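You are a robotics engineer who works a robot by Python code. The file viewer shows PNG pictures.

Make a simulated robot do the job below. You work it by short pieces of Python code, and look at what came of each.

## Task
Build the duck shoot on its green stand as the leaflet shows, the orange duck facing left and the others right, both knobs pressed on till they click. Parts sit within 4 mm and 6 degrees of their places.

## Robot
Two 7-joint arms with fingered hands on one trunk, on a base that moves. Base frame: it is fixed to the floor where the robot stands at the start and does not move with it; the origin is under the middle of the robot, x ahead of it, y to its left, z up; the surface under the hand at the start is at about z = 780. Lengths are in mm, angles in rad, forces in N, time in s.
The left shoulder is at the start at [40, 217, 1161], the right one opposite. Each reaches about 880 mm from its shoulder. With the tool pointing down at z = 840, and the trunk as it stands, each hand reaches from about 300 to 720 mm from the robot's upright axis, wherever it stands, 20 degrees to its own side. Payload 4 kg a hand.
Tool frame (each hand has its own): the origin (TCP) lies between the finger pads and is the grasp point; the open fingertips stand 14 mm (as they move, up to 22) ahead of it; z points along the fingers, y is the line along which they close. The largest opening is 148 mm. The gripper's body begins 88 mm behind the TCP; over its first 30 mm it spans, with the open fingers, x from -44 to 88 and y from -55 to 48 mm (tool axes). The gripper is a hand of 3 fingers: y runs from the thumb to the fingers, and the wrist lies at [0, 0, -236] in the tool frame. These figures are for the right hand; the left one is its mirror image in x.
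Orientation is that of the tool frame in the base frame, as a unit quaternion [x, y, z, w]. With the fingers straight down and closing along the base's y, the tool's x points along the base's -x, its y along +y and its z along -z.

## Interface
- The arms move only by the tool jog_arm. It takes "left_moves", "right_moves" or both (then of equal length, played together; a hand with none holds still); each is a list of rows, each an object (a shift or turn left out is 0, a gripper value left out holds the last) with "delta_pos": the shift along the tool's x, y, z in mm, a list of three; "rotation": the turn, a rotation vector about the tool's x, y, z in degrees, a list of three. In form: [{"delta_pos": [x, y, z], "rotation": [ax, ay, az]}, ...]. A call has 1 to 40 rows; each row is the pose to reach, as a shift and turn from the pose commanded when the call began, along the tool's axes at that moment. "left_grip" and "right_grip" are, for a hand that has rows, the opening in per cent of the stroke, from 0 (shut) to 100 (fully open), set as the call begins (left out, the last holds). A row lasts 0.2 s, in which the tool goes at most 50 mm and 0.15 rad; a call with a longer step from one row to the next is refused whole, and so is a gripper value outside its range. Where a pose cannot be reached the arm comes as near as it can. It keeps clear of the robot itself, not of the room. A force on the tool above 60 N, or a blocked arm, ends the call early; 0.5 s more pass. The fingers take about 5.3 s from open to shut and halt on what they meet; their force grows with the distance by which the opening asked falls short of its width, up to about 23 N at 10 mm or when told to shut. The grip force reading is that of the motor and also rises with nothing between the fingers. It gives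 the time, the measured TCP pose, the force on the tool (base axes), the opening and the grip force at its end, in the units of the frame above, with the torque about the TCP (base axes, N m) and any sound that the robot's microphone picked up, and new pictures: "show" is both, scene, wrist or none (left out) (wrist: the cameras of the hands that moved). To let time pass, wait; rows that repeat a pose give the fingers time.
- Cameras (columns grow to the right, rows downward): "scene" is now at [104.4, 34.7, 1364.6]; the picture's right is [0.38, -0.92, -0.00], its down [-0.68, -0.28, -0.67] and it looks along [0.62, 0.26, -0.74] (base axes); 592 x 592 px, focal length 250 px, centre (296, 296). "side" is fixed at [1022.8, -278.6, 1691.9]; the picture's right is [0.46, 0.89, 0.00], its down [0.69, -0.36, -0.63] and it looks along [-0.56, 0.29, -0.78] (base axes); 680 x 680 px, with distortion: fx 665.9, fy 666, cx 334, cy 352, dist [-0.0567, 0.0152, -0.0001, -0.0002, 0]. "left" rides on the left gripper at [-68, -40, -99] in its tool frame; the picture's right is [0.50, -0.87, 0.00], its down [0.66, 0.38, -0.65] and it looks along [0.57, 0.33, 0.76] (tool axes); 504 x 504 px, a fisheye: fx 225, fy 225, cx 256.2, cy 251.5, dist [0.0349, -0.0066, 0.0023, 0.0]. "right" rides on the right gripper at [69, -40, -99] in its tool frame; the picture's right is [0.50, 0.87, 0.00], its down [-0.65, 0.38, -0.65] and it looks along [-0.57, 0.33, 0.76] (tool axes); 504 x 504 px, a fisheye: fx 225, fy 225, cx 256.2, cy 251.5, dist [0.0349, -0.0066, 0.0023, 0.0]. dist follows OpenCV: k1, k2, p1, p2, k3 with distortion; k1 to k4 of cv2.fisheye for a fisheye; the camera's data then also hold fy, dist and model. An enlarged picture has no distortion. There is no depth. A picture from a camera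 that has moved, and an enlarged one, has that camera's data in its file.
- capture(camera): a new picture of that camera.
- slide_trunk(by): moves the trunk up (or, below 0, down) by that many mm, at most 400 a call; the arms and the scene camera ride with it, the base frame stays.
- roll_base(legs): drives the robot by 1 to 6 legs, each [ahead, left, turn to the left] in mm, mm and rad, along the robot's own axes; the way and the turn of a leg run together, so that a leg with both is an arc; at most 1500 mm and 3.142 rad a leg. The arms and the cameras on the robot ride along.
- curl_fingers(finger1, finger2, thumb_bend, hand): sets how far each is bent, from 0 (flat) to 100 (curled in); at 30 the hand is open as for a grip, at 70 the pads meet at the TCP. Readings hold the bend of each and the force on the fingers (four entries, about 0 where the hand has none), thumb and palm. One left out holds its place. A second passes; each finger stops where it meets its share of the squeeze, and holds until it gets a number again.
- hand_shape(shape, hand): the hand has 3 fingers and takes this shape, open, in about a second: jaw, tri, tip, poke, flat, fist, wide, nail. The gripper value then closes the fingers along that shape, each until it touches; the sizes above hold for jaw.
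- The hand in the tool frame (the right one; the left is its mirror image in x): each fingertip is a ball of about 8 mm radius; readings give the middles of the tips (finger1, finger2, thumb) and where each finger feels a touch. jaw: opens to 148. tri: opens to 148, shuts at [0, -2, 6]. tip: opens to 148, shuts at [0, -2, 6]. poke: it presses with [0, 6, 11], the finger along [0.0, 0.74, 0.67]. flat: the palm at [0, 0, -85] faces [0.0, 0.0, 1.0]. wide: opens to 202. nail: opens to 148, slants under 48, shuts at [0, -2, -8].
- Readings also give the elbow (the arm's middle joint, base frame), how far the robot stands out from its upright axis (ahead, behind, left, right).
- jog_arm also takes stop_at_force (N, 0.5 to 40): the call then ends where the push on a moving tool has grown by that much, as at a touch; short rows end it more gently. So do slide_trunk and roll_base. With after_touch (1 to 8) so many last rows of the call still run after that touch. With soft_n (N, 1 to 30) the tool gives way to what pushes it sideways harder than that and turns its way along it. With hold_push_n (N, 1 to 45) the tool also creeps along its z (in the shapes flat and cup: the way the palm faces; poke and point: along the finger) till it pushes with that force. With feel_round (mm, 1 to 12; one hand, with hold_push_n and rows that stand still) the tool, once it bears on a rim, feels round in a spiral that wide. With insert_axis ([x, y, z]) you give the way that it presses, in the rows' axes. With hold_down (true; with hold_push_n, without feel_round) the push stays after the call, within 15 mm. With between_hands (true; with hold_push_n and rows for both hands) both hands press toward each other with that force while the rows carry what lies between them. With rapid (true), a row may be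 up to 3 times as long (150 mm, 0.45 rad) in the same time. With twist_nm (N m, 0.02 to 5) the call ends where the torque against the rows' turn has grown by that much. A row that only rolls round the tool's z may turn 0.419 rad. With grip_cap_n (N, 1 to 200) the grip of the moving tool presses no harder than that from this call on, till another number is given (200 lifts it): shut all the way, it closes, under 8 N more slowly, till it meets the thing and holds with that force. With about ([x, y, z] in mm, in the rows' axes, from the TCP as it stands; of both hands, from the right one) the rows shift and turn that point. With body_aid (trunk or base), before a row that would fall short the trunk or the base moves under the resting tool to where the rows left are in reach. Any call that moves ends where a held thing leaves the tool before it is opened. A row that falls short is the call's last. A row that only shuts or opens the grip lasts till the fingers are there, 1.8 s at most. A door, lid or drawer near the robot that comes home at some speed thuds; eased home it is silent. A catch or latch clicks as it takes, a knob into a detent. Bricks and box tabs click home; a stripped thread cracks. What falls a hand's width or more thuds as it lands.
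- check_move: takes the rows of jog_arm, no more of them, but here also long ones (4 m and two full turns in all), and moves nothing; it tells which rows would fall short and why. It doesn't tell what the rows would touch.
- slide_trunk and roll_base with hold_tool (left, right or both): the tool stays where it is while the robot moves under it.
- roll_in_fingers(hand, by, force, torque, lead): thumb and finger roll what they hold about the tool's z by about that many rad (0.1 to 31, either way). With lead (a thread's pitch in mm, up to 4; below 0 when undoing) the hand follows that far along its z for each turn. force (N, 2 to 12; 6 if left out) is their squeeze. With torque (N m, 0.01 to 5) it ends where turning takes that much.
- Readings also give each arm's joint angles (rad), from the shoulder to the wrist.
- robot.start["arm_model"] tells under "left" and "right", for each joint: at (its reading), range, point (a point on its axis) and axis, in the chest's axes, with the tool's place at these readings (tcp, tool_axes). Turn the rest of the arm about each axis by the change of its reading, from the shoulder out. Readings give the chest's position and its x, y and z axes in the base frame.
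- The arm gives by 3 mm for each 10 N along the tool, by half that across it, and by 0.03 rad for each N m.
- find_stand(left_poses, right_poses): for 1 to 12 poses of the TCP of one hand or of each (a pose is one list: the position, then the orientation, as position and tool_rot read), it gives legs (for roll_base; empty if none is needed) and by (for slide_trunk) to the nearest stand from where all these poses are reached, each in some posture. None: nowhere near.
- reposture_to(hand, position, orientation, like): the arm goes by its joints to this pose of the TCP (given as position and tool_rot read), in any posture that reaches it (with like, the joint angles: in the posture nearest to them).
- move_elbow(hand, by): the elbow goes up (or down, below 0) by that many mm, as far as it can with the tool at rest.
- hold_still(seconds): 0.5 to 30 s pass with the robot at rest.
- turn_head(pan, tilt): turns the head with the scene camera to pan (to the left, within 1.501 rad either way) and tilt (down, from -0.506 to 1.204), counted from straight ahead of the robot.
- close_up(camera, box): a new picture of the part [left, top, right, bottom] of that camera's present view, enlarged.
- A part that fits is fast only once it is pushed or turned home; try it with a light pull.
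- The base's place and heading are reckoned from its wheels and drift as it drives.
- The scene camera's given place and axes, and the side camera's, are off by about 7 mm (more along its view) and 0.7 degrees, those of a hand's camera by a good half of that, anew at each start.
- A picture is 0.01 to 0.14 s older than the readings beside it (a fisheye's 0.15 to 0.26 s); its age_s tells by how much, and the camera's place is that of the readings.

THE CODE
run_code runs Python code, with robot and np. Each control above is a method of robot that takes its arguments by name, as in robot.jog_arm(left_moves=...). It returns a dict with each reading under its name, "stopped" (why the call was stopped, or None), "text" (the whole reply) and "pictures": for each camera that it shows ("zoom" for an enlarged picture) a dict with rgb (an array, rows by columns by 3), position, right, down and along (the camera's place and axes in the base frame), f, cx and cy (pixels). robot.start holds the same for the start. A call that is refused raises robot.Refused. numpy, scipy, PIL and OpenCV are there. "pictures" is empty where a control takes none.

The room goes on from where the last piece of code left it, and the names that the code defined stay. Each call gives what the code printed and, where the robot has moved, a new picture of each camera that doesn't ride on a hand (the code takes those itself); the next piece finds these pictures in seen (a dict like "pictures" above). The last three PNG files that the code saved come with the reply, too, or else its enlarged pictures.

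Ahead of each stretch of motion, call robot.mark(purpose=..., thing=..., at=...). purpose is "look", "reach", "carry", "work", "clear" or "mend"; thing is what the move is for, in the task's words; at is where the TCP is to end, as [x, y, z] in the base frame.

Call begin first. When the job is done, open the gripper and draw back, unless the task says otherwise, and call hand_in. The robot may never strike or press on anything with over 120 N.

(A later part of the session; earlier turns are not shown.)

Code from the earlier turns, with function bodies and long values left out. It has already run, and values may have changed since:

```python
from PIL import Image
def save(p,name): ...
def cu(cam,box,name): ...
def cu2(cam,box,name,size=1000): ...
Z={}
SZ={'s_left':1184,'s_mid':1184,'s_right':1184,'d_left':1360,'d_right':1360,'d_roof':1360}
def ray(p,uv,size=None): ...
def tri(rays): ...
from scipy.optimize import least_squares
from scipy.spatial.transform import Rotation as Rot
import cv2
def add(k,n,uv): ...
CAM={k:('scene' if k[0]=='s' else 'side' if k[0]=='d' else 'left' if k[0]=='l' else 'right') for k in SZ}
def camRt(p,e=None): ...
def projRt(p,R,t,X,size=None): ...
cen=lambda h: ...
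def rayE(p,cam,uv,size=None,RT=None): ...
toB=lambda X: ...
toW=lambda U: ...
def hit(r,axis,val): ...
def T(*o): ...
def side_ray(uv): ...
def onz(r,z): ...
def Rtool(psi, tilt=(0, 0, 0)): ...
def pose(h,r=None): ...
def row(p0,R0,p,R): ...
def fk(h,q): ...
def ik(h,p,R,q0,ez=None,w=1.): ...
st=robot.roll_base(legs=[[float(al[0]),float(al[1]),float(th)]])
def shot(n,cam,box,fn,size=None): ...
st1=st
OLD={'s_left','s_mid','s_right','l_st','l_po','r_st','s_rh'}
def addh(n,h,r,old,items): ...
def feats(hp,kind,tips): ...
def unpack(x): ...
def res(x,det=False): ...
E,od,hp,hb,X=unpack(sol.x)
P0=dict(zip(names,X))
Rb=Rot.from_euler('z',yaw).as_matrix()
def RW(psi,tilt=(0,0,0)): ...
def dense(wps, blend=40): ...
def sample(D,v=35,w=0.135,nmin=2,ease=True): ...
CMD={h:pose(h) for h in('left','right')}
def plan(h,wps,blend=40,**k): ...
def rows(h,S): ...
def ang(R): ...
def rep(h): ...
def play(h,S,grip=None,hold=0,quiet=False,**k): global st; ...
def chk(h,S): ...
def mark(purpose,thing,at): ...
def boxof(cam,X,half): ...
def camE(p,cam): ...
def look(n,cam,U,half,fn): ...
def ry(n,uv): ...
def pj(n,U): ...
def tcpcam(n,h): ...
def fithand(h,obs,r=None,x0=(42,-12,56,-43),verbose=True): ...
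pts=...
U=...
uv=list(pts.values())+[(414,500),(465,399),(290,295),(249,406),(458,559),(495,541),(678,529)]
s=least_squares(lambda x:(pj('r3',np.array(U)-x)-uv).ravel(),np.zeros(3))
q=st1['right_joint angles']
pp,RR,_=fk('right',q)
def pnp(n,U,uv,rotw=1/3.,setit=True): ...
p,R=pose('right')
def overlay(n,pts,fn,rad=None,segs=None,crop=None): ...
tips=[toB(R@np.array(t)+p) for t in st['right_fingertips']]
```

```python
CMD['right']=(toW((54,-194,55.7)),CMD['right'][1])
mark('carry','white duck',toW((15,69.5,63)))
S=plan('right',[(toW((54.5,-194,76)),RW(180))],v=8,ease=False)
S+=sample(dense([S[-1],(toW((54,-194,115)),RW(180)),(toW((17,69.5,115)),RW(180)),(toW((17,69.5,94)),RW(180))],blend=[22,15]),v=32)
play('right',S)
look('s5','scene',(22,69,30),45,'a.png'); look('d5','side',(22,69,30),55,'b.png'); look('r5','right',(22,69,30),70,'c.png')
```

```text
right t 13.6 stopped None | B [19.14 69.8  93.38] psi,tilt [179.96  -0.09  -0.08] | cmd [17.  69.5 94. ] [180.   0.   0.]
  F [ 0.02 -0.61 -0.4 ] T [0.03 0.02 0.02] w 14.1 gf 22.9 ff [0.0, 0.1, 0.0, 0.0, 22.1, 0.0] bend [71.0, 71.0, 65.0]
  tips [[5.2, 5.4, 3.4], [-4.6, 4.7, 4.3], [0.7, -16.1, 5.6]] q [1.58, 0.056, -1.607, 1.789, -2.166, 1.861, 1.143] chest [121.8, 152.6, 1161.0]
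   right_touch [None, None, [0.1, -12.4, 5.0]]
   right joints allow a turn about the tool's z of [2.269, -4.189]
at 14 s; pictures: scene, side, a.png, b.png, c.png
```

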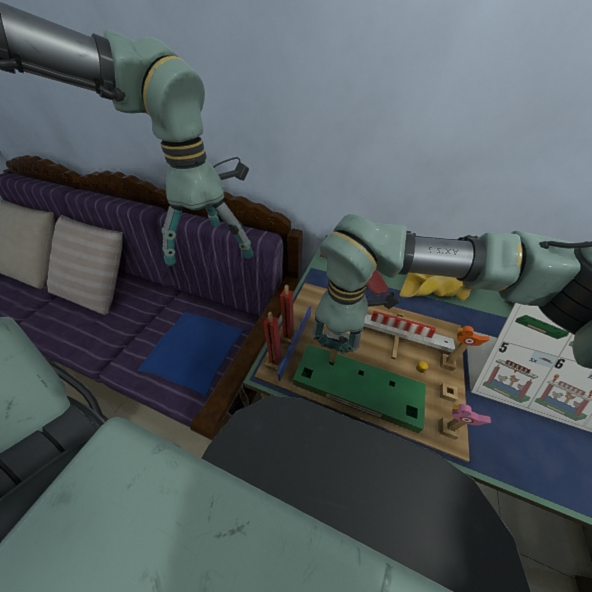

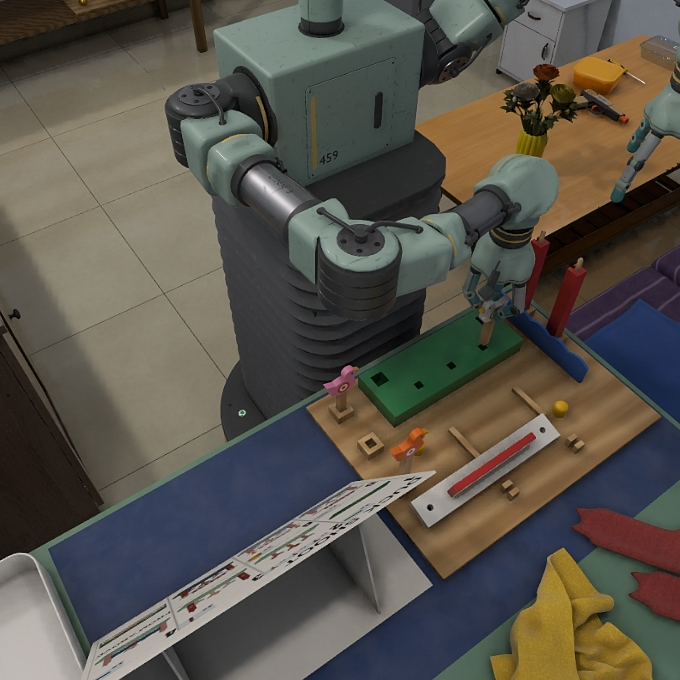

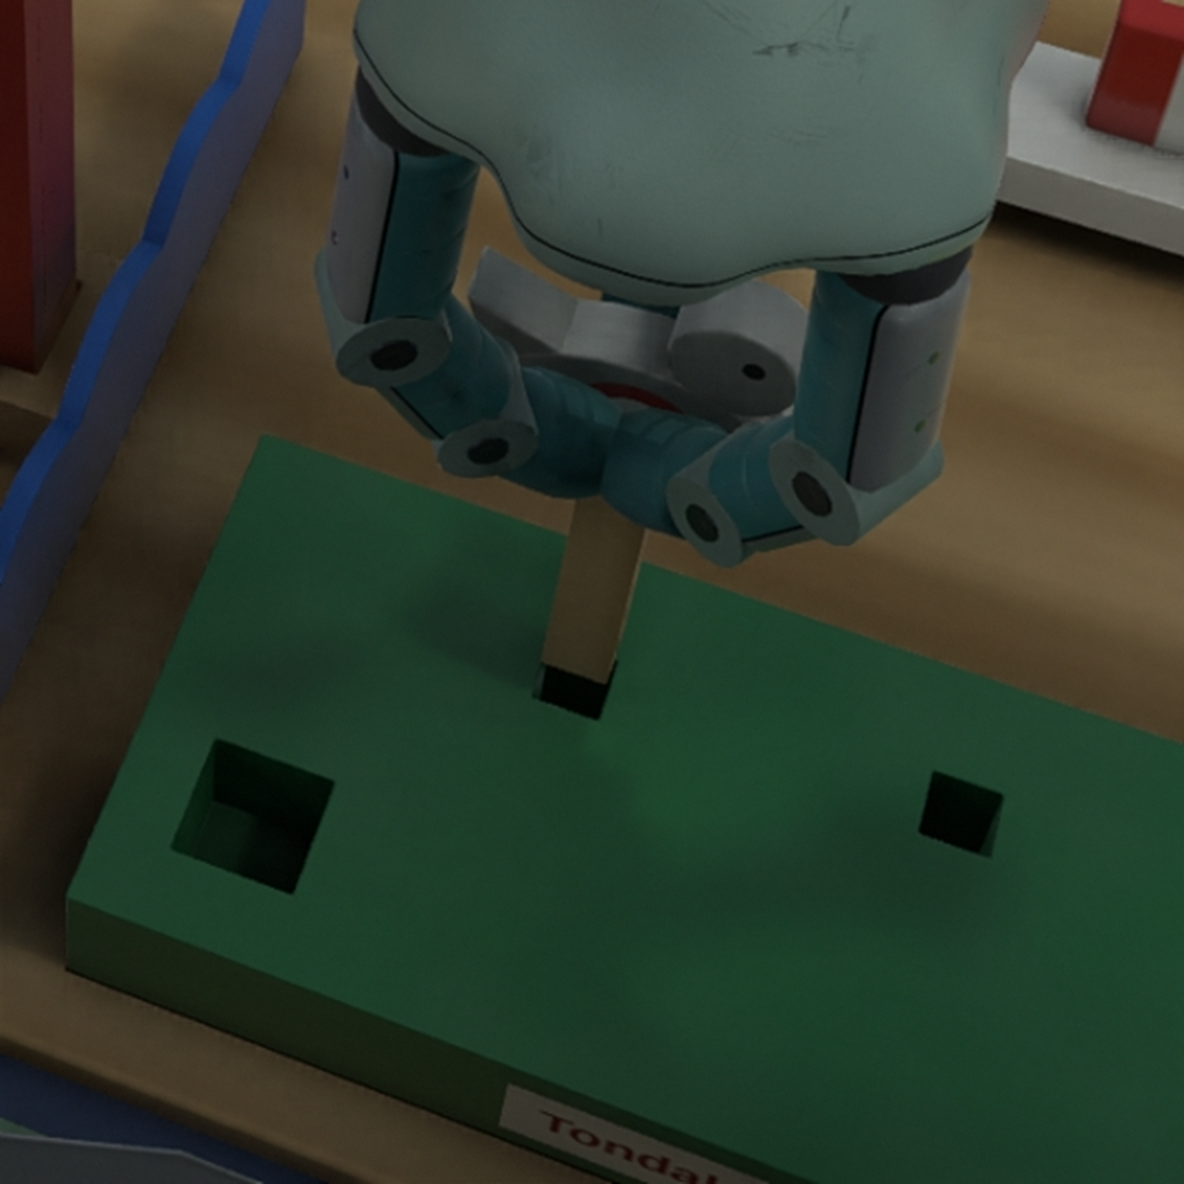

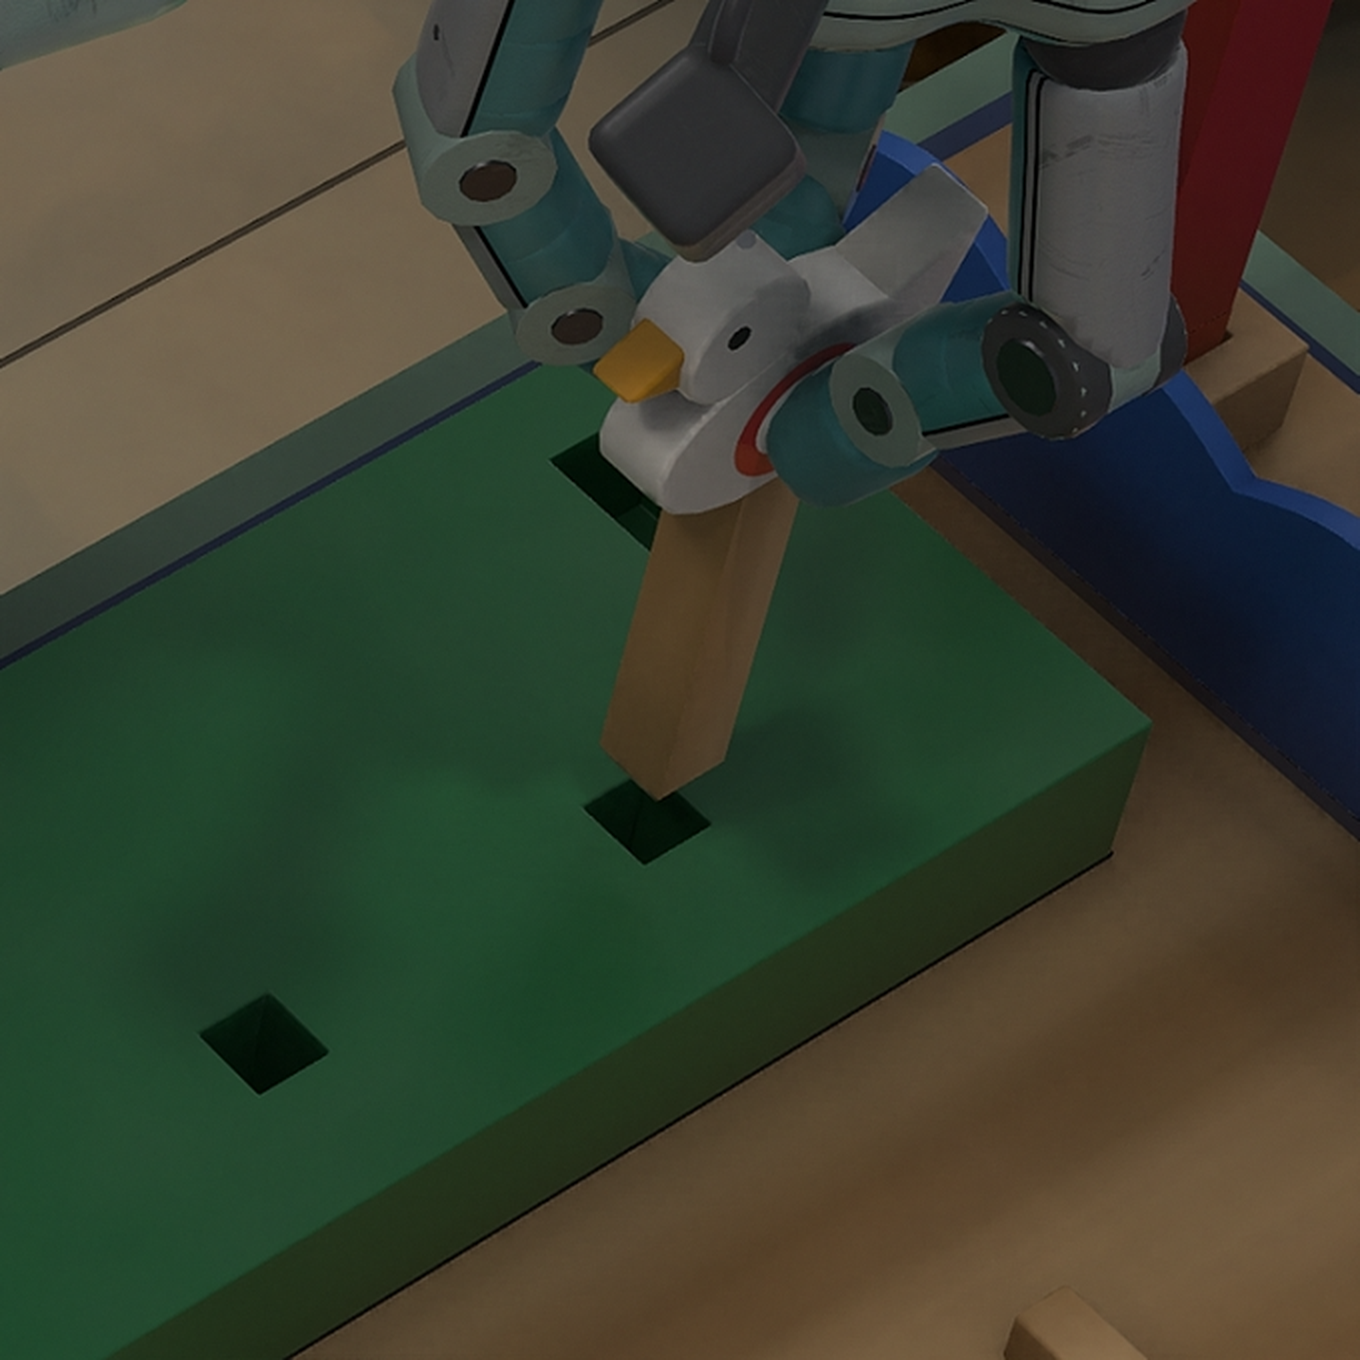

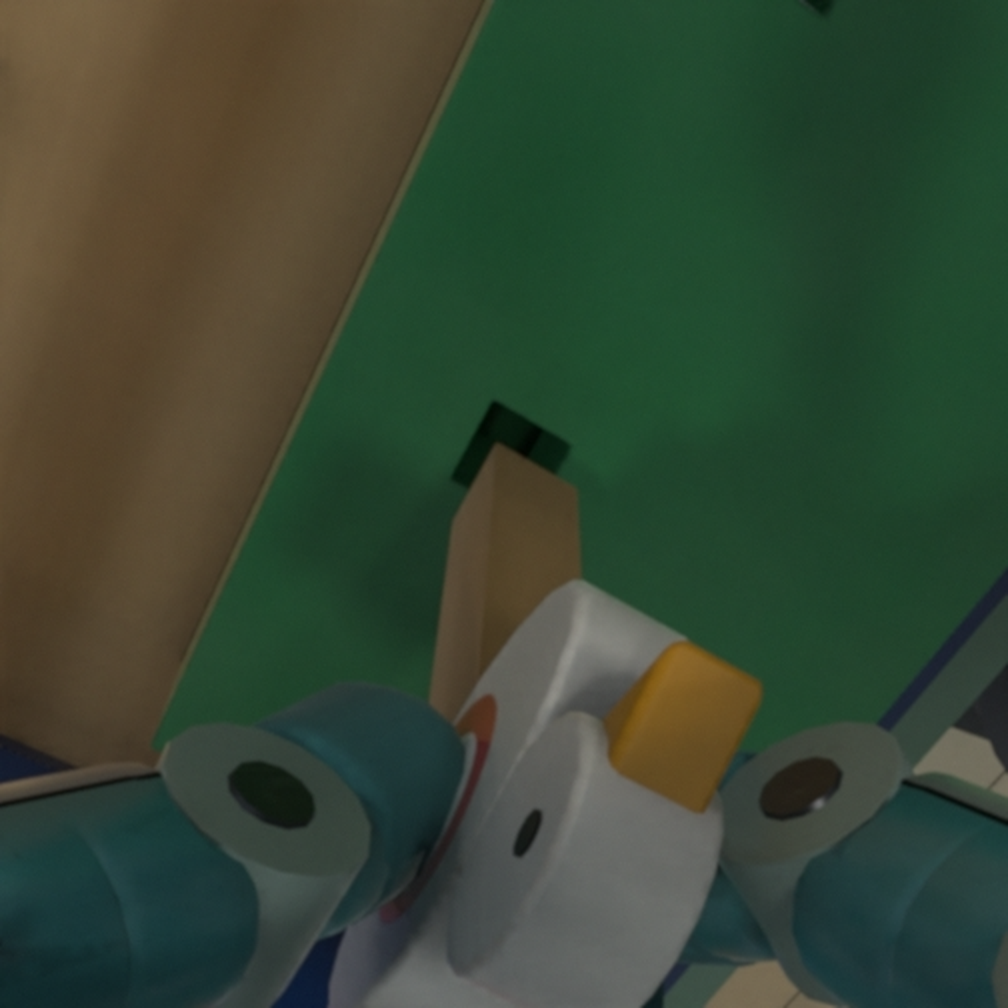

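```python
from scipy.ndimage import map_coordinates, gaussian_filter
def pjn(p,U,RT=None): return projRt(p,*(RT or p['RT']),toW(U))-0.5   # native pixel index
def edgepts(p,segs,rng=3.,step=2.,thr=3.,RT=None,trim=2.):
    if 'sm' not in p: p['sm']=np.stack([gaussian_filter(p['rgb'][...,c].astype(float),0.6) for c in range(3)])
    out=[]; W=p['rgb'].shape[0]; o=np.arange(-rng-1,rng+1.01,.25)
    for i,(a,b) in enumerate(segs):
        A,B=pjn(p,np.array([a,b]),RT); L=np.linalg.norm(B-A)
        if L<2*trim+2: continue
        t=(B-A)/L; nn=np.array([-t[1],t[0]])
        for s in np.linspace(trim,L-trim,int(min(60,max(2,(L-2*trim)/step)))):
            c=A+t*s
            if min(c)<rng+3 or max(c)>W-rng-4: continue
            pr=0
            for dt in(-1,0,1):
                xy=c+dt*t+o[:,None]*nn
                pr=pr+np.stack([map_coordinates(p['sm'][k],[xy[:,1],xy[:,0]],order=1) for k in range(3)],1)/3
            g=np.linalg.norm(pr[6:]-pr[:-6],axis=1)/1.5; oo=o[3:-3]; j=int(np.argmax(g))
            if g[j]<thr or j<2 or j>len(g)-3: continue
            lo=j;hi=j
            while lo>0 and g[lo-1]>.7*g[j]: lo-=1
            while hi<len(g)-1 and g[hi+1]>.7*g[j]: hi+=1
            w=g[lo:hi+1]-.7*g[j]; out.append((i,c+nn*(oo[lo:hi+1]@w/w.sum())))
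    return np.array([i for i,_ in out],int),np.array([q for _,q in out]).reshape(-1,2)
def lineres(p,segs,idx,Q,RT=None):
    S=np.array(segs); A=pjn(p,S[:,0],RT); B=pjn(p,S[:,1],RT); t=B-A; t/=np.linalg.norm(t,axis=1)[:,None]
    return t[idx,0]*(Q[:,1]-A[idx,1])-t[idx,1]*(Q[:,0]-A[idx,0])
def sq(c,a,b=None,z=0):
    b=a if b is None else b
    K=[np.array([c[0]+i*a/2,c[1]+j*b/2,z]) for i,j in((-1,1),(-1,-1),(1,-1),(1,1))]; return [(K[i],K[(i+1)%4]) for i in range(4)]
SM=np.array([22.07,69.7,12.4,-23.81,114.47,22.35,98.8,278.2])
def standsegs(m=None):
    m=SM if m is None else m
    return sq((m[0],m[1]),m[2])+sq((m[0],0),m[2])+sq((m[0],-m[1]),m[2])+sq((m[3],m[4]),m[5])+sq((m[3],-m[4]),m[5])+sq((0,0),m[6],m[7])
def register(n,rngs=(7,3,1.5),verbose=True):
    p=Z[n]; R0,t0=camE(p,CAM[n]); segs=standsegs(); x=np.zeros(6)
    rt=lambda x:(Rot.from_rotvec(Rb@x[3:]*1e-3).as_matrix()@R0,t0+Rb@x[:3])
    pri={'side':[.3,.3,.3,.3,.3,.3],'scene':[1,1,1,1,1,1]}.get(CAM[n],[2,2,2,3,3,3])
    for rng in rngs:
        idx,Q=edgepts(p,segs,rng,RT=rt(x))
        s=least_squares(lambda x:np.r_[lineres(p,segs,idx,Q,rt(x)),x/pri*.3],x,loss='cauchy',f_scale=max(.3,rng/6)); x=s.x
    p['RT']=rt(x)
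    if verbose: print('reg',n,x,'n',len(idx),'med',np.median(abs(s.fun)).round(2))
def boxsegs(x,n,h0,h1,bottom=True,top=False):
    # x: bottom centre(3), rotvec deg(3), size u, size v
    R=Rot.from_rotvec(np.radians(x[3:6])).as_matrix(); c=np.array(x[:3]); cam=R.T@(toB(Z[n]['RT'][1])-c)
    K=[np.array([i*x[6]/2,j*x[7]/2,0]) for i,j in((-1,1),(-1,-1),(1,-1),(1,1))]; N=[(-1,0),(0,-1),(1,0),(0,1)]
    vis=Z[n].get('vis') or [(cam[:2]-K[i][:2])@N[i]/np.linalg.norm(cam)>0.0 for i in range(4)]
    segs=[];up=np.array([0,0,1.])
    for i in range(4):
        if vis[i] and bottom: segs.append((K[i],K[(i+1)%4]))
        if vis[i]!=vis[i-1]: segs.append((K[i]+up*h0,K[i]+up*h1))
        if top and not vis[i]: segs.append((K[i]+up*h1,K[(i+1)%4]+up*h1))
    return [(R@a+c,R@b+c) for a,b in segs],vis
def fitbox(views,x0,rngs=(6,3,1.5),sizew=3.,show=True,**kw):
    x=np.array(x0,float)
    for rng in rngs:
        D={}
        for n,(h0,h1) in views.items():
            Z[n]['vis']=None; segs,Z[n]['vis']=boxsegs(x,n,h0,h1,**kw); D[n]=edgepts(Z[n],segs,rng)
        f=lambda x:np.concatenate([lineres(Z[n],boxsegs(x,n,*views[n],**kw)[0],*D[n]) for n in views]+[(x[6:]-np.array(x0[6:]))*sizew])
        s=least_squares(f,x,loss='cauchy',f_scale=max(.3,rng/6)); x=s.x
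    print('box',x,'n',[len(D[n][0]) for n in views],'med',np.median(abs(s.fun)).round(2))
    if show:
        for n,fn in zip(views,('a.png','b.png','c.png')): overlay(n,[],fn,segs=standsegs()+boxsegs(x,n,*views[n],**kw)[0])
    return x
for n in('s5','d5'): register(n)
register('r5',(12,5,2))
print(T(('s5',(606,685)),('d5',(600,745)),('r5',(578,489))),T(('d5',(658,800)),('r5',(497,442))),T(('d5',(724,760)),('r5',(453,523))))
xw=fitbox({'s5':(0,35),'d5':(0,35),'r5':(0,25)},[22,70,11,0,1,0,12,12],sizew=.1)
fitbox({'s5':(0,35),'d5':(0,35)},xw,sizew=.1,show=False)
# refine the stand model on the earlier clear pictures
ns=['s2_l','s2_r','d_left','d_right','s_mid','s5','d5']
for n in ns: register(n)
D={n:edgepts(Z[n],standsegs(),2) for n in ns}
s=least_squares(lambda m:np.concatenate([lineres(Z[n],standsegs(m),*D[n]) for n in ns]),SM,loss='cauchy',f_scale=.3); print(s.x)
```

```text
reg s5 [ 1.83  1.74 -0.93 -3.24  2.13 -0.21] n 319 med 0.18
reg d5 [-21.56 -12.16 -21.88  19.64  -9.12 -11.49] n 279 med 0.13
reg r5 [  2.63  13.17   3.44 -60.42  10.03  21.65] n 113 med 0.18
(array([15.52, 64.01, 12.85]), array([0.42, 0.43, 0.77])) (array([26.55, 65.29, 10.48]), array([0.37, 0.37])) (array([26.4 , 77.43, 10.62]), array([0.26, 0.26]))
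box [21.15 69.92 14.29  0.48 -0.46 -0.16 12.4  11.15] n [63, 88, 42] med 0.08
box [21.59 69.31 12.96 -0.94 -1.41  1.05 11.87 11.96] n [69, 113] med 0.11
reg s2_l [ 1.19  0.96 -1.08 -1.92  1.02  0.23] n 269 med 0.12
reg s2_r [ 1.37 -0.05 -0.56 -0.13  1.52 -0.39] n 267 med 0.15
reg d_left [-3.82  0.01 -7.61  3.67 -0.12 -1.54] n 255 med 0.18
reg d_right [-6.6   0.73  0.08  0.12 -5.4  -1.3 ] n 299 med 0.14
reg s_mid [ 8.02  0.18 10.03 -0.71 14.74  5.27] n 200 med 0.12
reg s5 [ 1.83  1.74 -0.93 -3.24  2.13 -0.21] n 319 med 0.18
reg d5 [-21.56 -12.16 -21.88  19.64  -9.12 -11.49] n 279 med 0.13
[ 22.01  69.66  12.55 -23.75 114.45  22.51  98.85 278.21]
at 14 s; pictures: a.png, b.png, c.png
```

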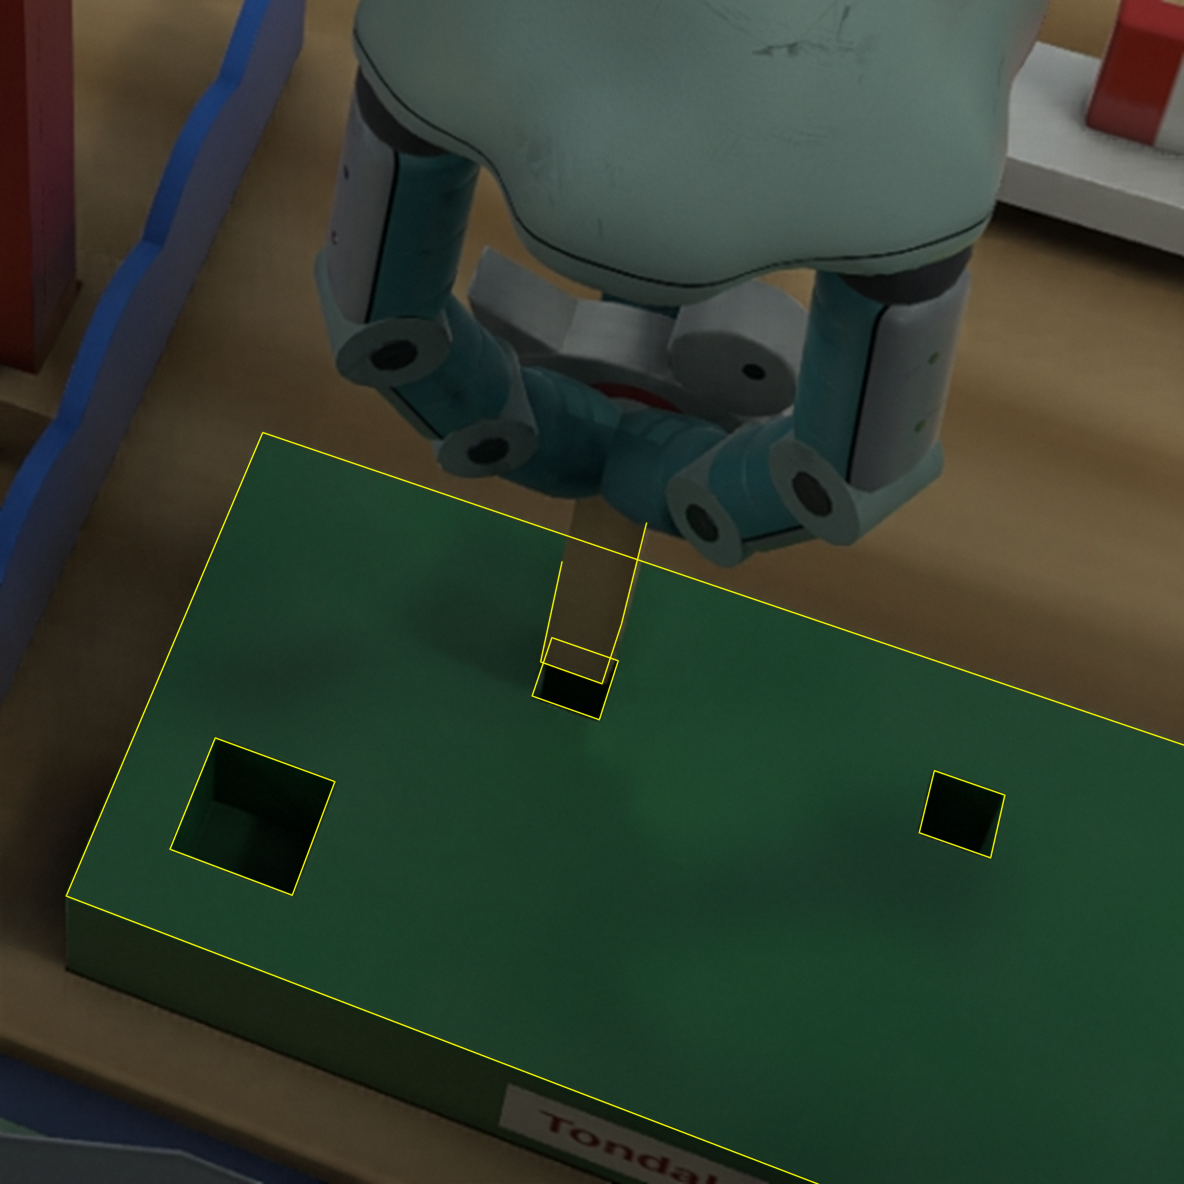

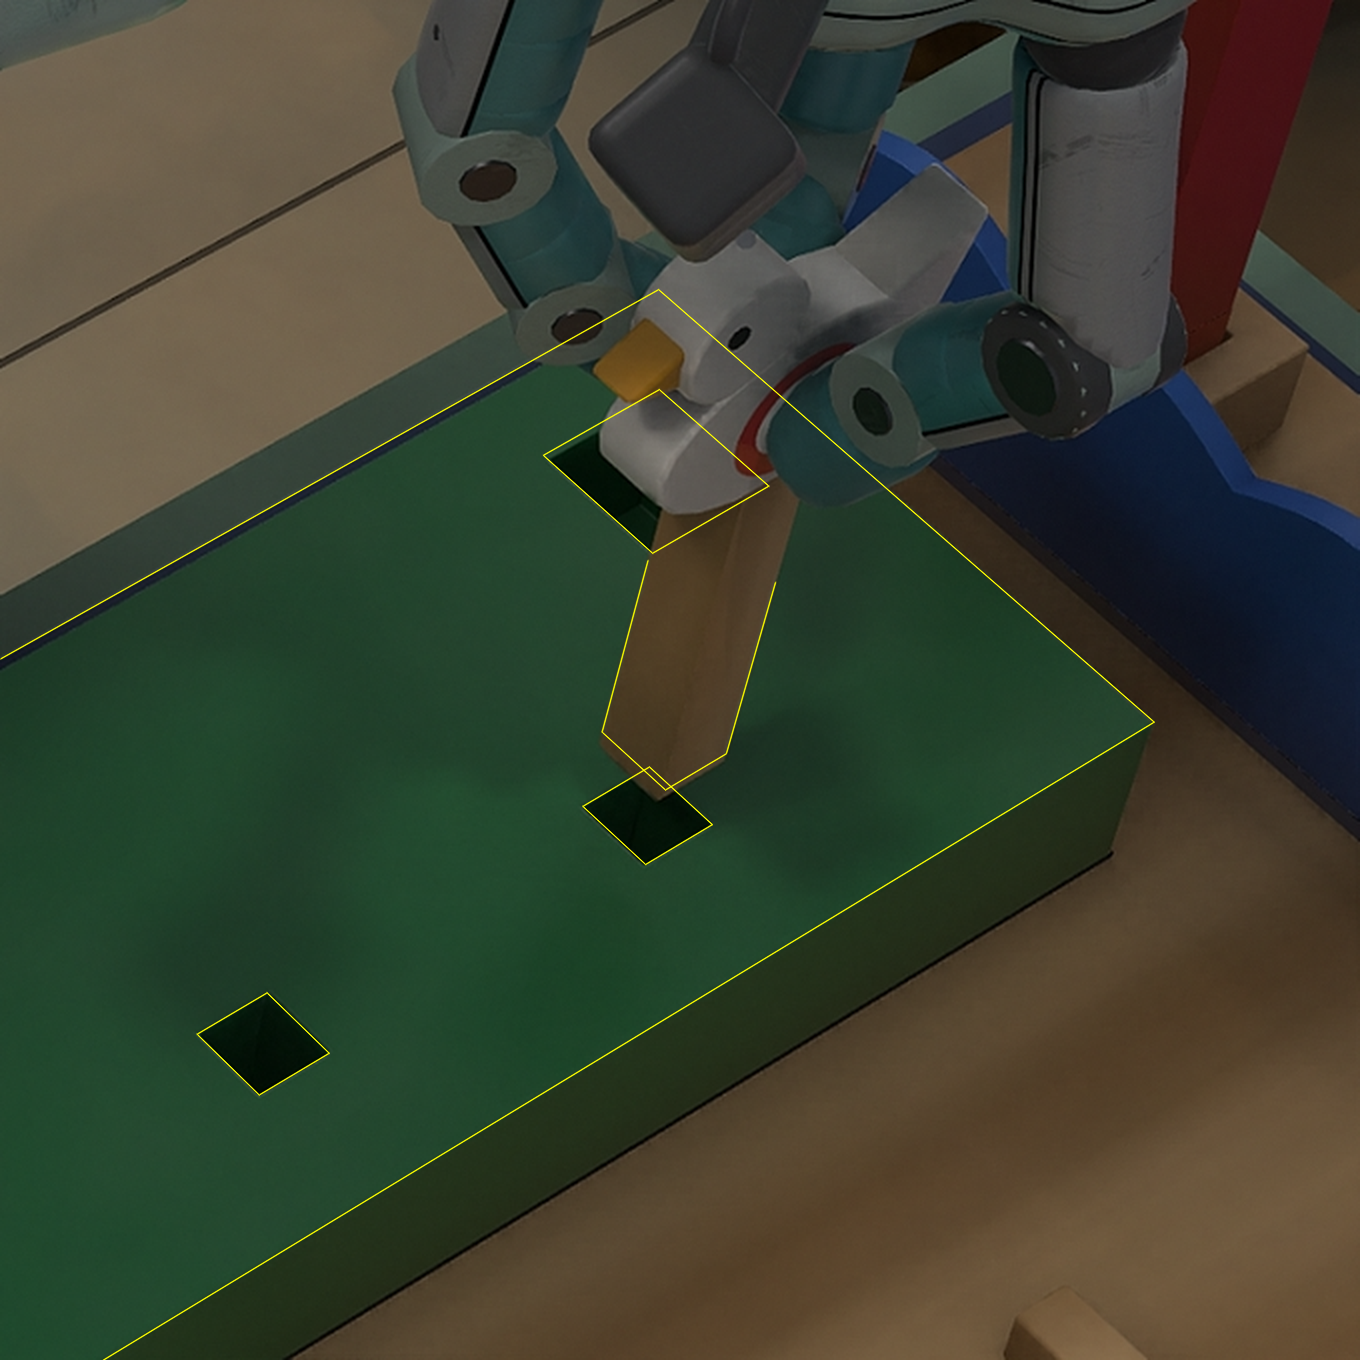

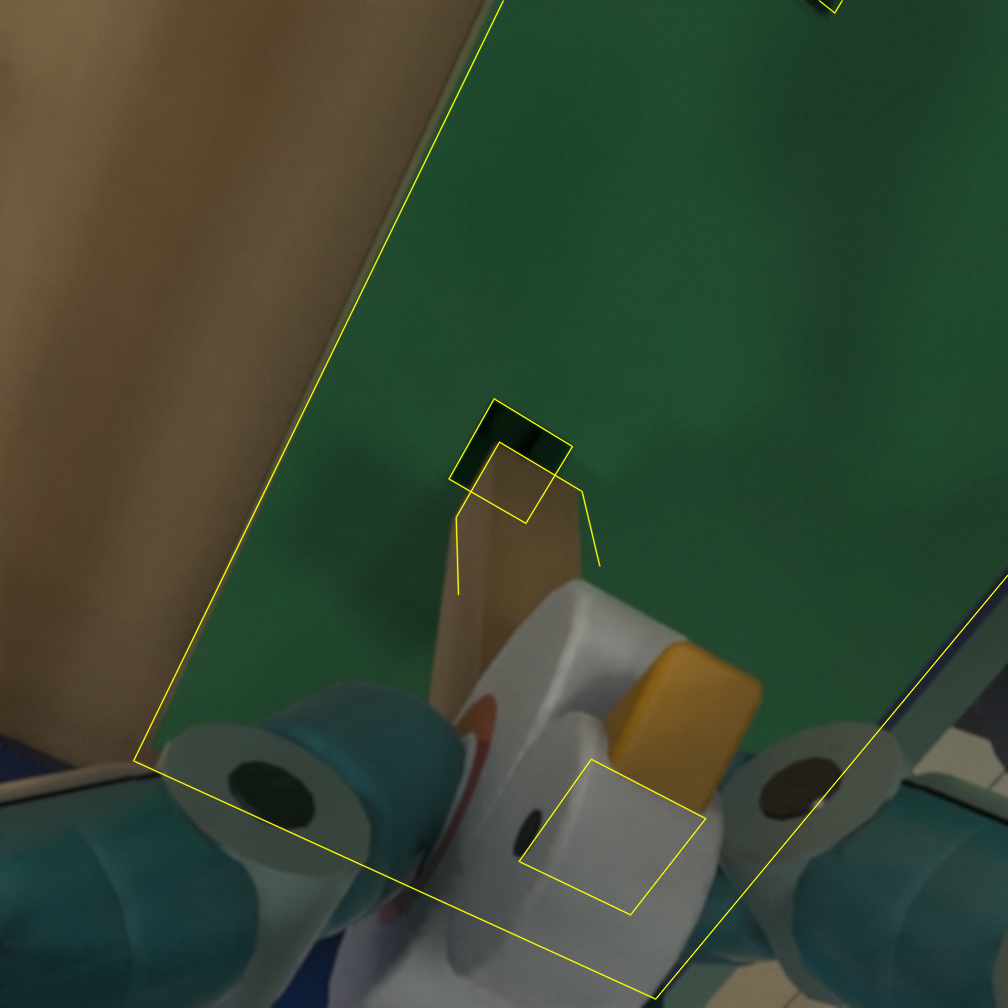

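```python
SM=np.array([22.03,69.68,12.5,-23.78,114.45,22.45,98.85,278.2])
rob=lambda r,c: np.sign(r)*c*np.sqrt(np.log1p((r/c)**2))
def register(n,rngs=(7,3,1.5),verbose=True):
    p=Z[n]; R0,t0=camE(p,CAM[n]); segs=standsegs()[:20]; x=np.zeros(6)
    if n in OLD:
        Ro=Rot.from_euler('z',od[2]*1e-3).as_matrix(); R0,t0=Ro@R0,Ro@t0+np.r_[od[:2],0]
    rt=lambda x:(Rot.from_rotvec(Rb@x[3:]*1e-3).as_matrix()@R0,t0+Rb@x[:3])
    pri=np.array({'side':[.3,.3,.3,.2,.2,.2],'scene':[1,1,1,1,1,1]}.get(CAM[n],[2,2,1,3,3,3]))
    for rng in rngs:
        idx,Q=edgepts(p,segs,rng,RT=rt(x))
        if len(idx)==0: print('no edges',n); p['RT']=rt(x); return
        S=np.array(segs); A=pjn(p,S[:,0],rt(x)); cen_=np.repeat(A.reshape(5,4,2).mean(1),4,0); B=pjn(p,S[:,1],rt(x)); t=B-A; nn=np.stack([-t[:,1],t[:,0]],1); nn/=np.linalg.norm(nn,axis=1)[:,None]
        nn*=np.sign(((A-cen_)*nn).sum(1))[:,None]
        col=lambda q:np.stack([map_coordinates(p['sm'][k],[q[:,1],q[:,0]],order=1) for k in range(3)],1)
        co,ci=col(Q+2*nn[idx]),col(Q-2*nn[idx])
        ok=(co[:,1]>1.35*co[:,0])&(co[:,1]>1.2*co[:,2])&(ci[:,1]<co[:,1]-8)&(ci[:,0]<co[:,0]); idx,Q=idx[ok],Q[ok]
        s=least_squares(lambda x:np.r_[rob(lineres(p,segs,idx,Q,rt(x)),max(.4,rng/3)),x/pri],x); x=s.x
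    p['RT']=rt(x)
    if verbose: print('reg',n,x,'n',len(idx),'med',np.median(abs(s.fun)).round(2))
def fitbox(views,x0,rngs=(6,3,1.5),sizew=3.,show=True,**kw):
    x=np.array(x0,float)
    for rng in rngs:
        D={}
        for n,(h0,h1) in views.items():
            Z[n]['vis']=None; segs,Z[n]['vis']=boxsegs(x,n,h0,h1,**kw); D[n]=edgepts(Z[n],segs,rng)
        f=lambda x:np.concatenate([rob(lineres(Z[n],boxsegs(x,n,*views[n],**kw)[0],*D[n]),max(.5,rng/3)) for n in views]+[(x[6:]-np.array(x0[6:]))*sizew])
        s=least_squares(f,x); x=s.x
    print('box',x,'n',[len(D[n][0]) for n in views],'med',np.median(abs(s.fun)).round(2),'sd',np.sqrt(np.diag(np.linalg.pinv(s.jac.T@s.jac)))*.5)
    if show:
        for n,fn in zip(views,('a.png','b.png','c.png')): overlay(n,[],fn,segs=standsegs()+boxsegs(x,n,*views[n],**kw)[0])
    return x
for n in ns: register(n)
register('r5',(12,5,2))
print(T(('s5',(606,685)),('d5',(600,745)),('r5',(578,489))),T(('d5',(658,800)),('r5',(497,442))),T(('d5',(724,760)),('r5',(453,523))))
xw=fitbox({'s5':(0,35),'d5':(0,35),'r5':(0,25)},[21.5,69.5,12.5,0,1,0,12,12],sizew=.1)
fitbox({'s5':(0,35),'d5':(0,35)},xw,sizew=.1,show=False)
```

```text
reg s2_l [ 0.17 -0.08 -0.51 -0.12 -0.    0.22] n 162 med 0.08
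reg s2_r [ 0.2  -0.08 -0.4   0.05  0.02  0.04] n 147 med 0.13
reg d_left [ 0.07  0.08 -0.06 -0.01 -0.05 -0.04] n 145 med 0.23
reg d_right [ 0.04  0.15 -0.05  0.03 -0.03 -0.06] n 180 med 0.21
reg s_mid [ 0.49  0.12 -0.53 -0.32 -0.02  0.19] n 198 med 0.09
reg s5 [ 0.28 -0.11 -0.73 -0.26 -0.02  0.33] n 203 med 0.14
reg d5 [ 0.12  0.11 -0.07  0.   -0.08 -0.1 ] n 177 med 0.26
reg r5 [-0.41  0.57  0.59  0.68  0.43  0.03] n 52 med 0.1
(array([15.47, 63.73, 13.26]), array([0.22, 0.38, 0.4 ])) (array([27.07, 64.24, 12.21]), array([0.12, 0.12])) (array([26.9, 76.6, 12.1]), array([0.11, 0.11]))
box [21.44 69.74 13.21  0.67  1.3   1.35 12.01 12.08] n [74, 114, 78] med 0.26 sd [0.03 0.04 0.06 0.17 0.12 0.33 0.04 0.07]
box [21.59 69.6  13.16  0.63  1.22  0.13 11.98 12.07] n [71, 115] med 0.11 sd [0.03 0.04 0.06 0.17 0.13 0.39 0.05 0.07]
at 14 s; pictures: a.png, b.png, c.png
```

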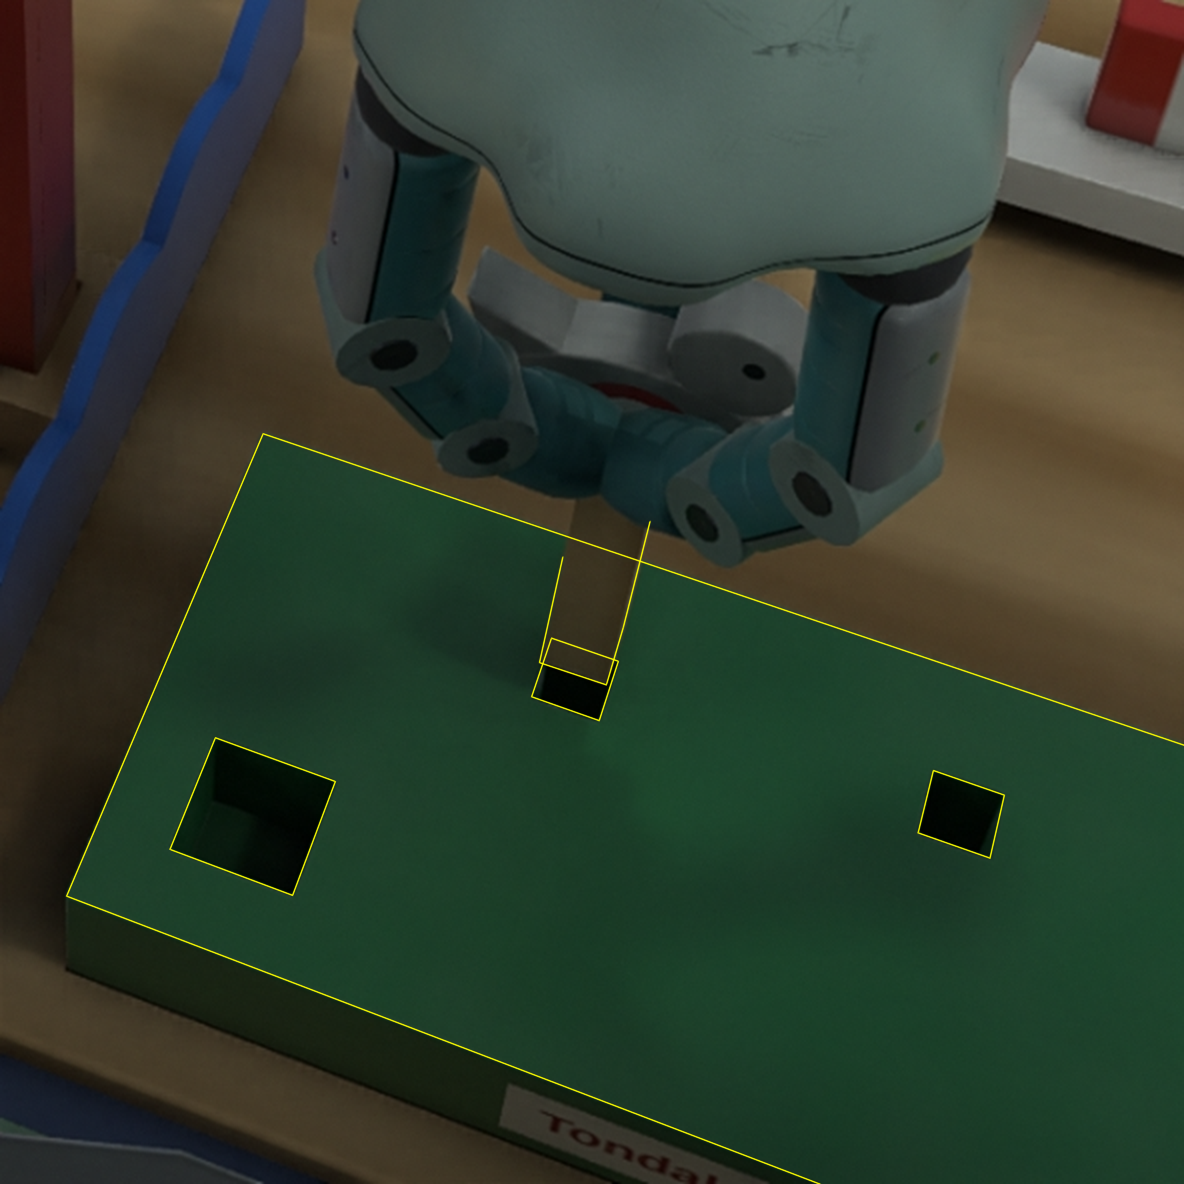

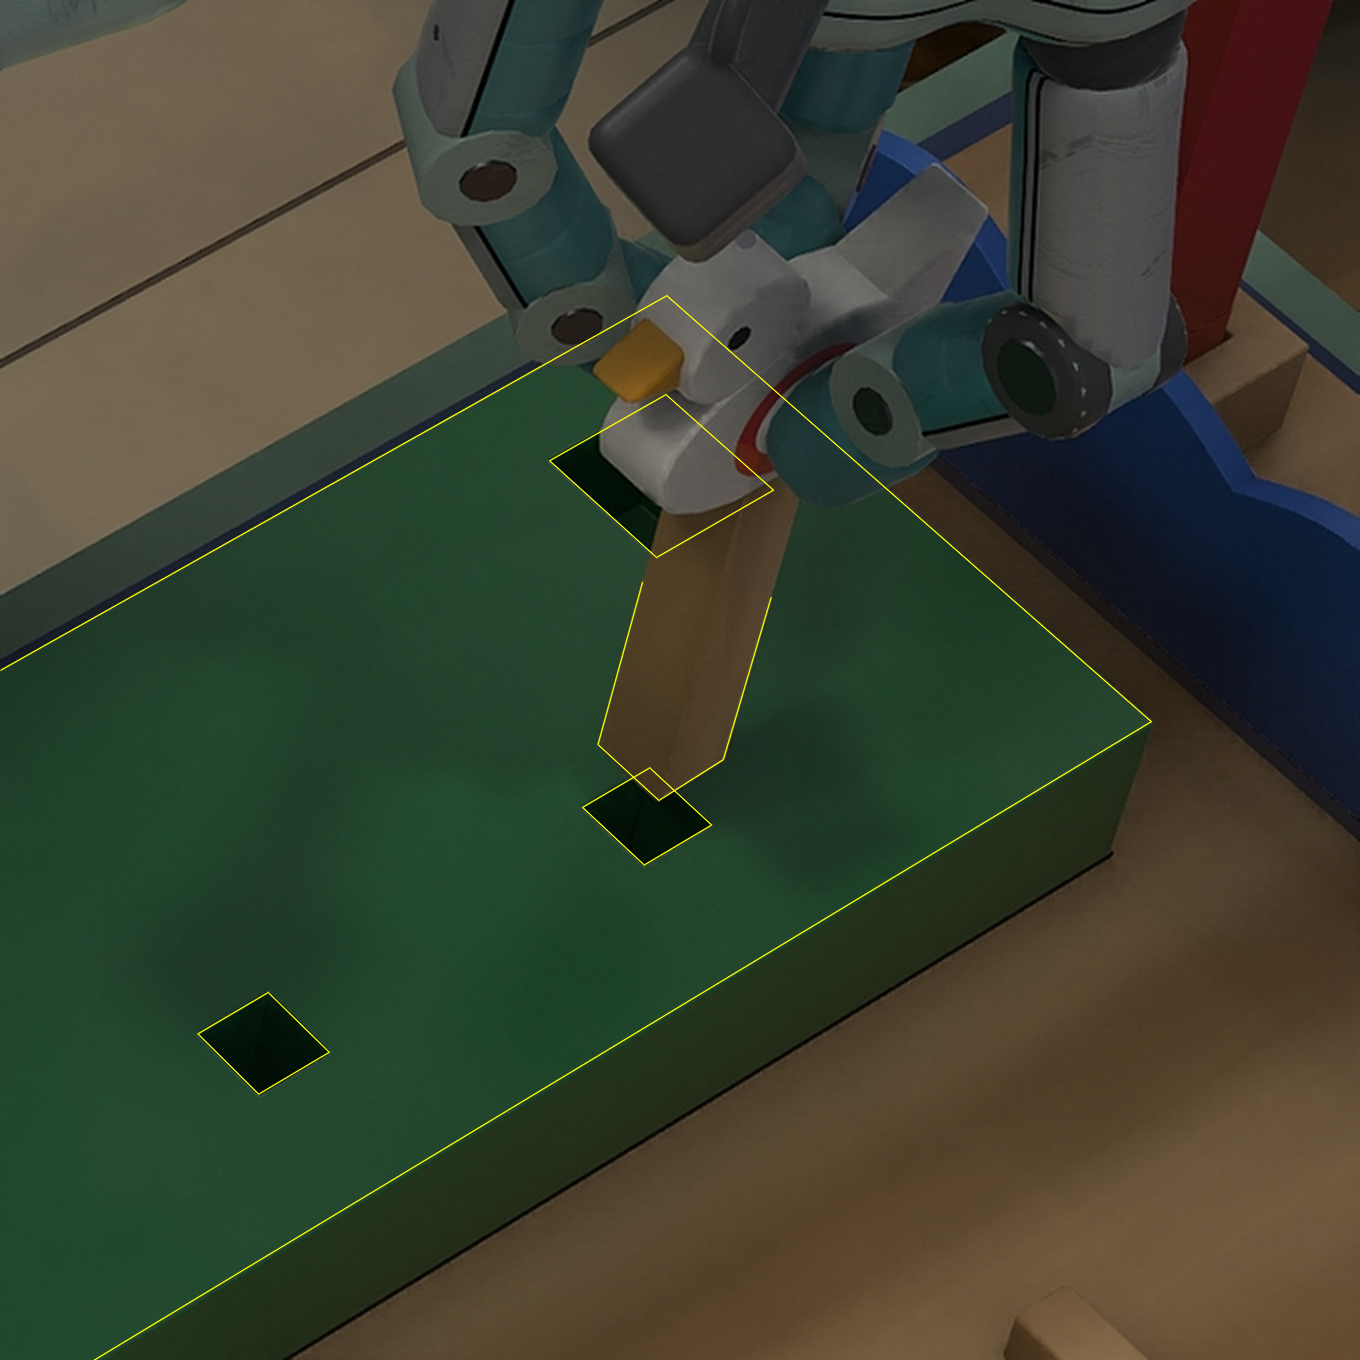

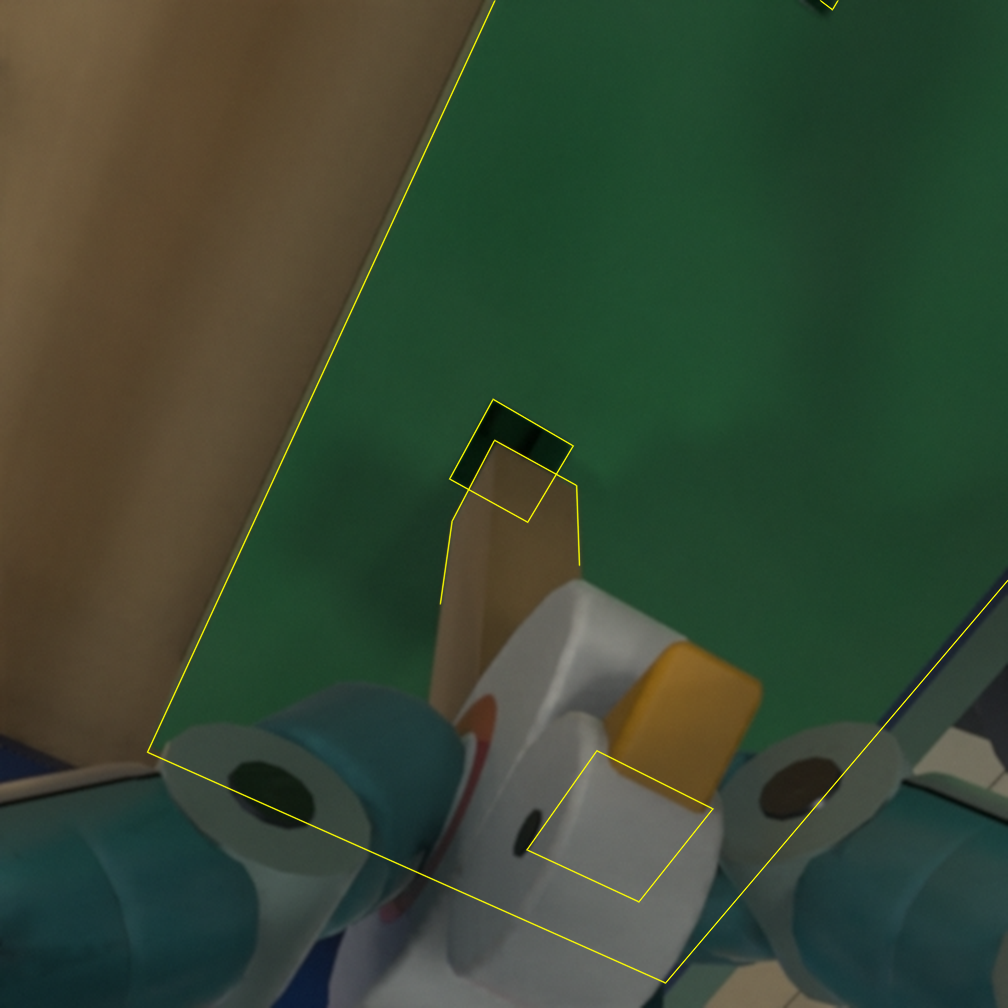

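```python
def aim(h,x,target,rot=(0,0,0),frac=1.):
    # commanded pose that brings the held body (origin x[:3], rotvec x[3:6]) to target / rot
    p,R=pose(h); dR=(Rot.from_rotvec(np.radians(rot))*Rot.from_rotvec(np.radians(x[3:6])).inv())
    dR=Rot.from_rotvec(dR.as_rotvec()*frac).as_matrix()
    pB=toB(p); new=np.array(target)+dR@(pB-np.array(x[:3]))
    return CMD[h][0]+Rb@(new-pB),Rb@dR@Rb.T@CMD[h][1]
cnt=[10]
def views(U,hs=45,hd=55,hand=None,hh=70):
    cnt[0]+=1; out=[]
    for cam,half,fn in(('scene',hs,'a.png'),('side',hd,'b.png'))+(((hand,hh,'c.png'),) if hand else ()):
        n=cam[:2]+str(cnt[0]); look(n,cam,U,half,fn); register(n,(7,3,1.5) if cam!=hand else (14,6,2)); out.append(n)
    return out
def montage(items,fn='m.png',size=600):
    # items: (name, centre(board), half in shown px, segs)
    import os
    ims=[]
    for n,U,half,segs in items:
        c=pj(n,U)[0]; k=size/(2*half); s=Z[n]['rgb'].shape[0]/SZ[n]
        M=np.array([[k/s,0,(0.5/s-0.5-c[0])*k+size/2],[0,k/s,(0.5/s-0.5-c[1])*k+size/2]])
        im=cv2.warpAffine(Z[n]['rgb'],M,(size,size),flags=cv2.INTER_CUBIC); im=(255*(im/255.)**.7).astype(np.uint8)
        for a,b in segs or []:
            cv2.polylines(im,[np.round(((pj(n,np.array([a,b]))-c)*k+size/2)*8).astype(np.int32)],False,(255,255,0),1,cv2.LINE_AA,3)
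        ims.append(im)
    for f in('a.png','b.png','c.png'):
        if os.path.exists(f): os.remove(f)
    Image.fromarray(np.concatenate(ims,1)).save(fn)
H1=np.array([22.03,69.68,0]);H2=np.array([22.03,0,0]);H3=np.array([22.03,-69.68,0]);HL=np.array([-23.78,114.45,0]);HR=np.array([-23.78,-114.45,0])
up=np.array([0,0,1.])
xw=np.array([21.55,69.65,13.2,.65,1.25,.5,12,12])
play('right',plan('right',[aim('right',xw,H1+2.5*up)],v=6))
def seestick(H,z,hmax=35):
    a,b=views(H+25*up)
    x=fitbox({a:(max(0,-z+2),hmax),b:(max(0,-z+2),hmax)},np.r_[H+z*up,0,0,0,12,12],show=False,rngs=(8,4,1.5))
    montage([(n,H+12*up,200,boxsegs(x,n,0,hmax)[0]) for n in(a,b)]); return x
xw=seestick(H1,2.5)
```

```text
right t 14.8 stopped None | B [16.24 70.78 84.18] psi,tilt [179.64  -0.49  -1.19] | cmd [15.74 70.47 83.22] [179.51  -0.66  -1.25]
  F [ 0.97 -1.84 -0.7 ] T [ 0.    0.01 -0.04] w 14.1 gf 23.1 ff [0.0, 0.1, 0.0, 0.0, 22.1, 0.0] bend [71.0, 71.0, 65.0]
  tips [[5.2, 5.4, 3.4], [-4.6, 4.7, 4.3], [0.7, -16.1, 5.6]] q [1.567, 0.045, -1.628, 1.799, -2.197, 1.854, 1.175] chest [121.6, 152.8, 1161.0]
   right_touch [None, None, [0.1, -11.9, 4.8]]
   right joints allow a turn about the tool's z of [2.269, -4.363]
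reg sc11 [ 0.18 -0.1  -0.56 -0.23 -0.01  0.28] n 194 med 0.17
reg si11 [ 0.12  0.08 -0.04  0.01 -0.07 -0.08] n 137 med 0.23
box [21.61 70.06  2.56  0.21  0.19  0.18 11.89 12.19] n [69, 115] med 0.09 sd [0.03 0.04 0.06 0.13 0.11 0.34 0.04 0.06]
at 15 s; pictures: scene, side, m.png
```

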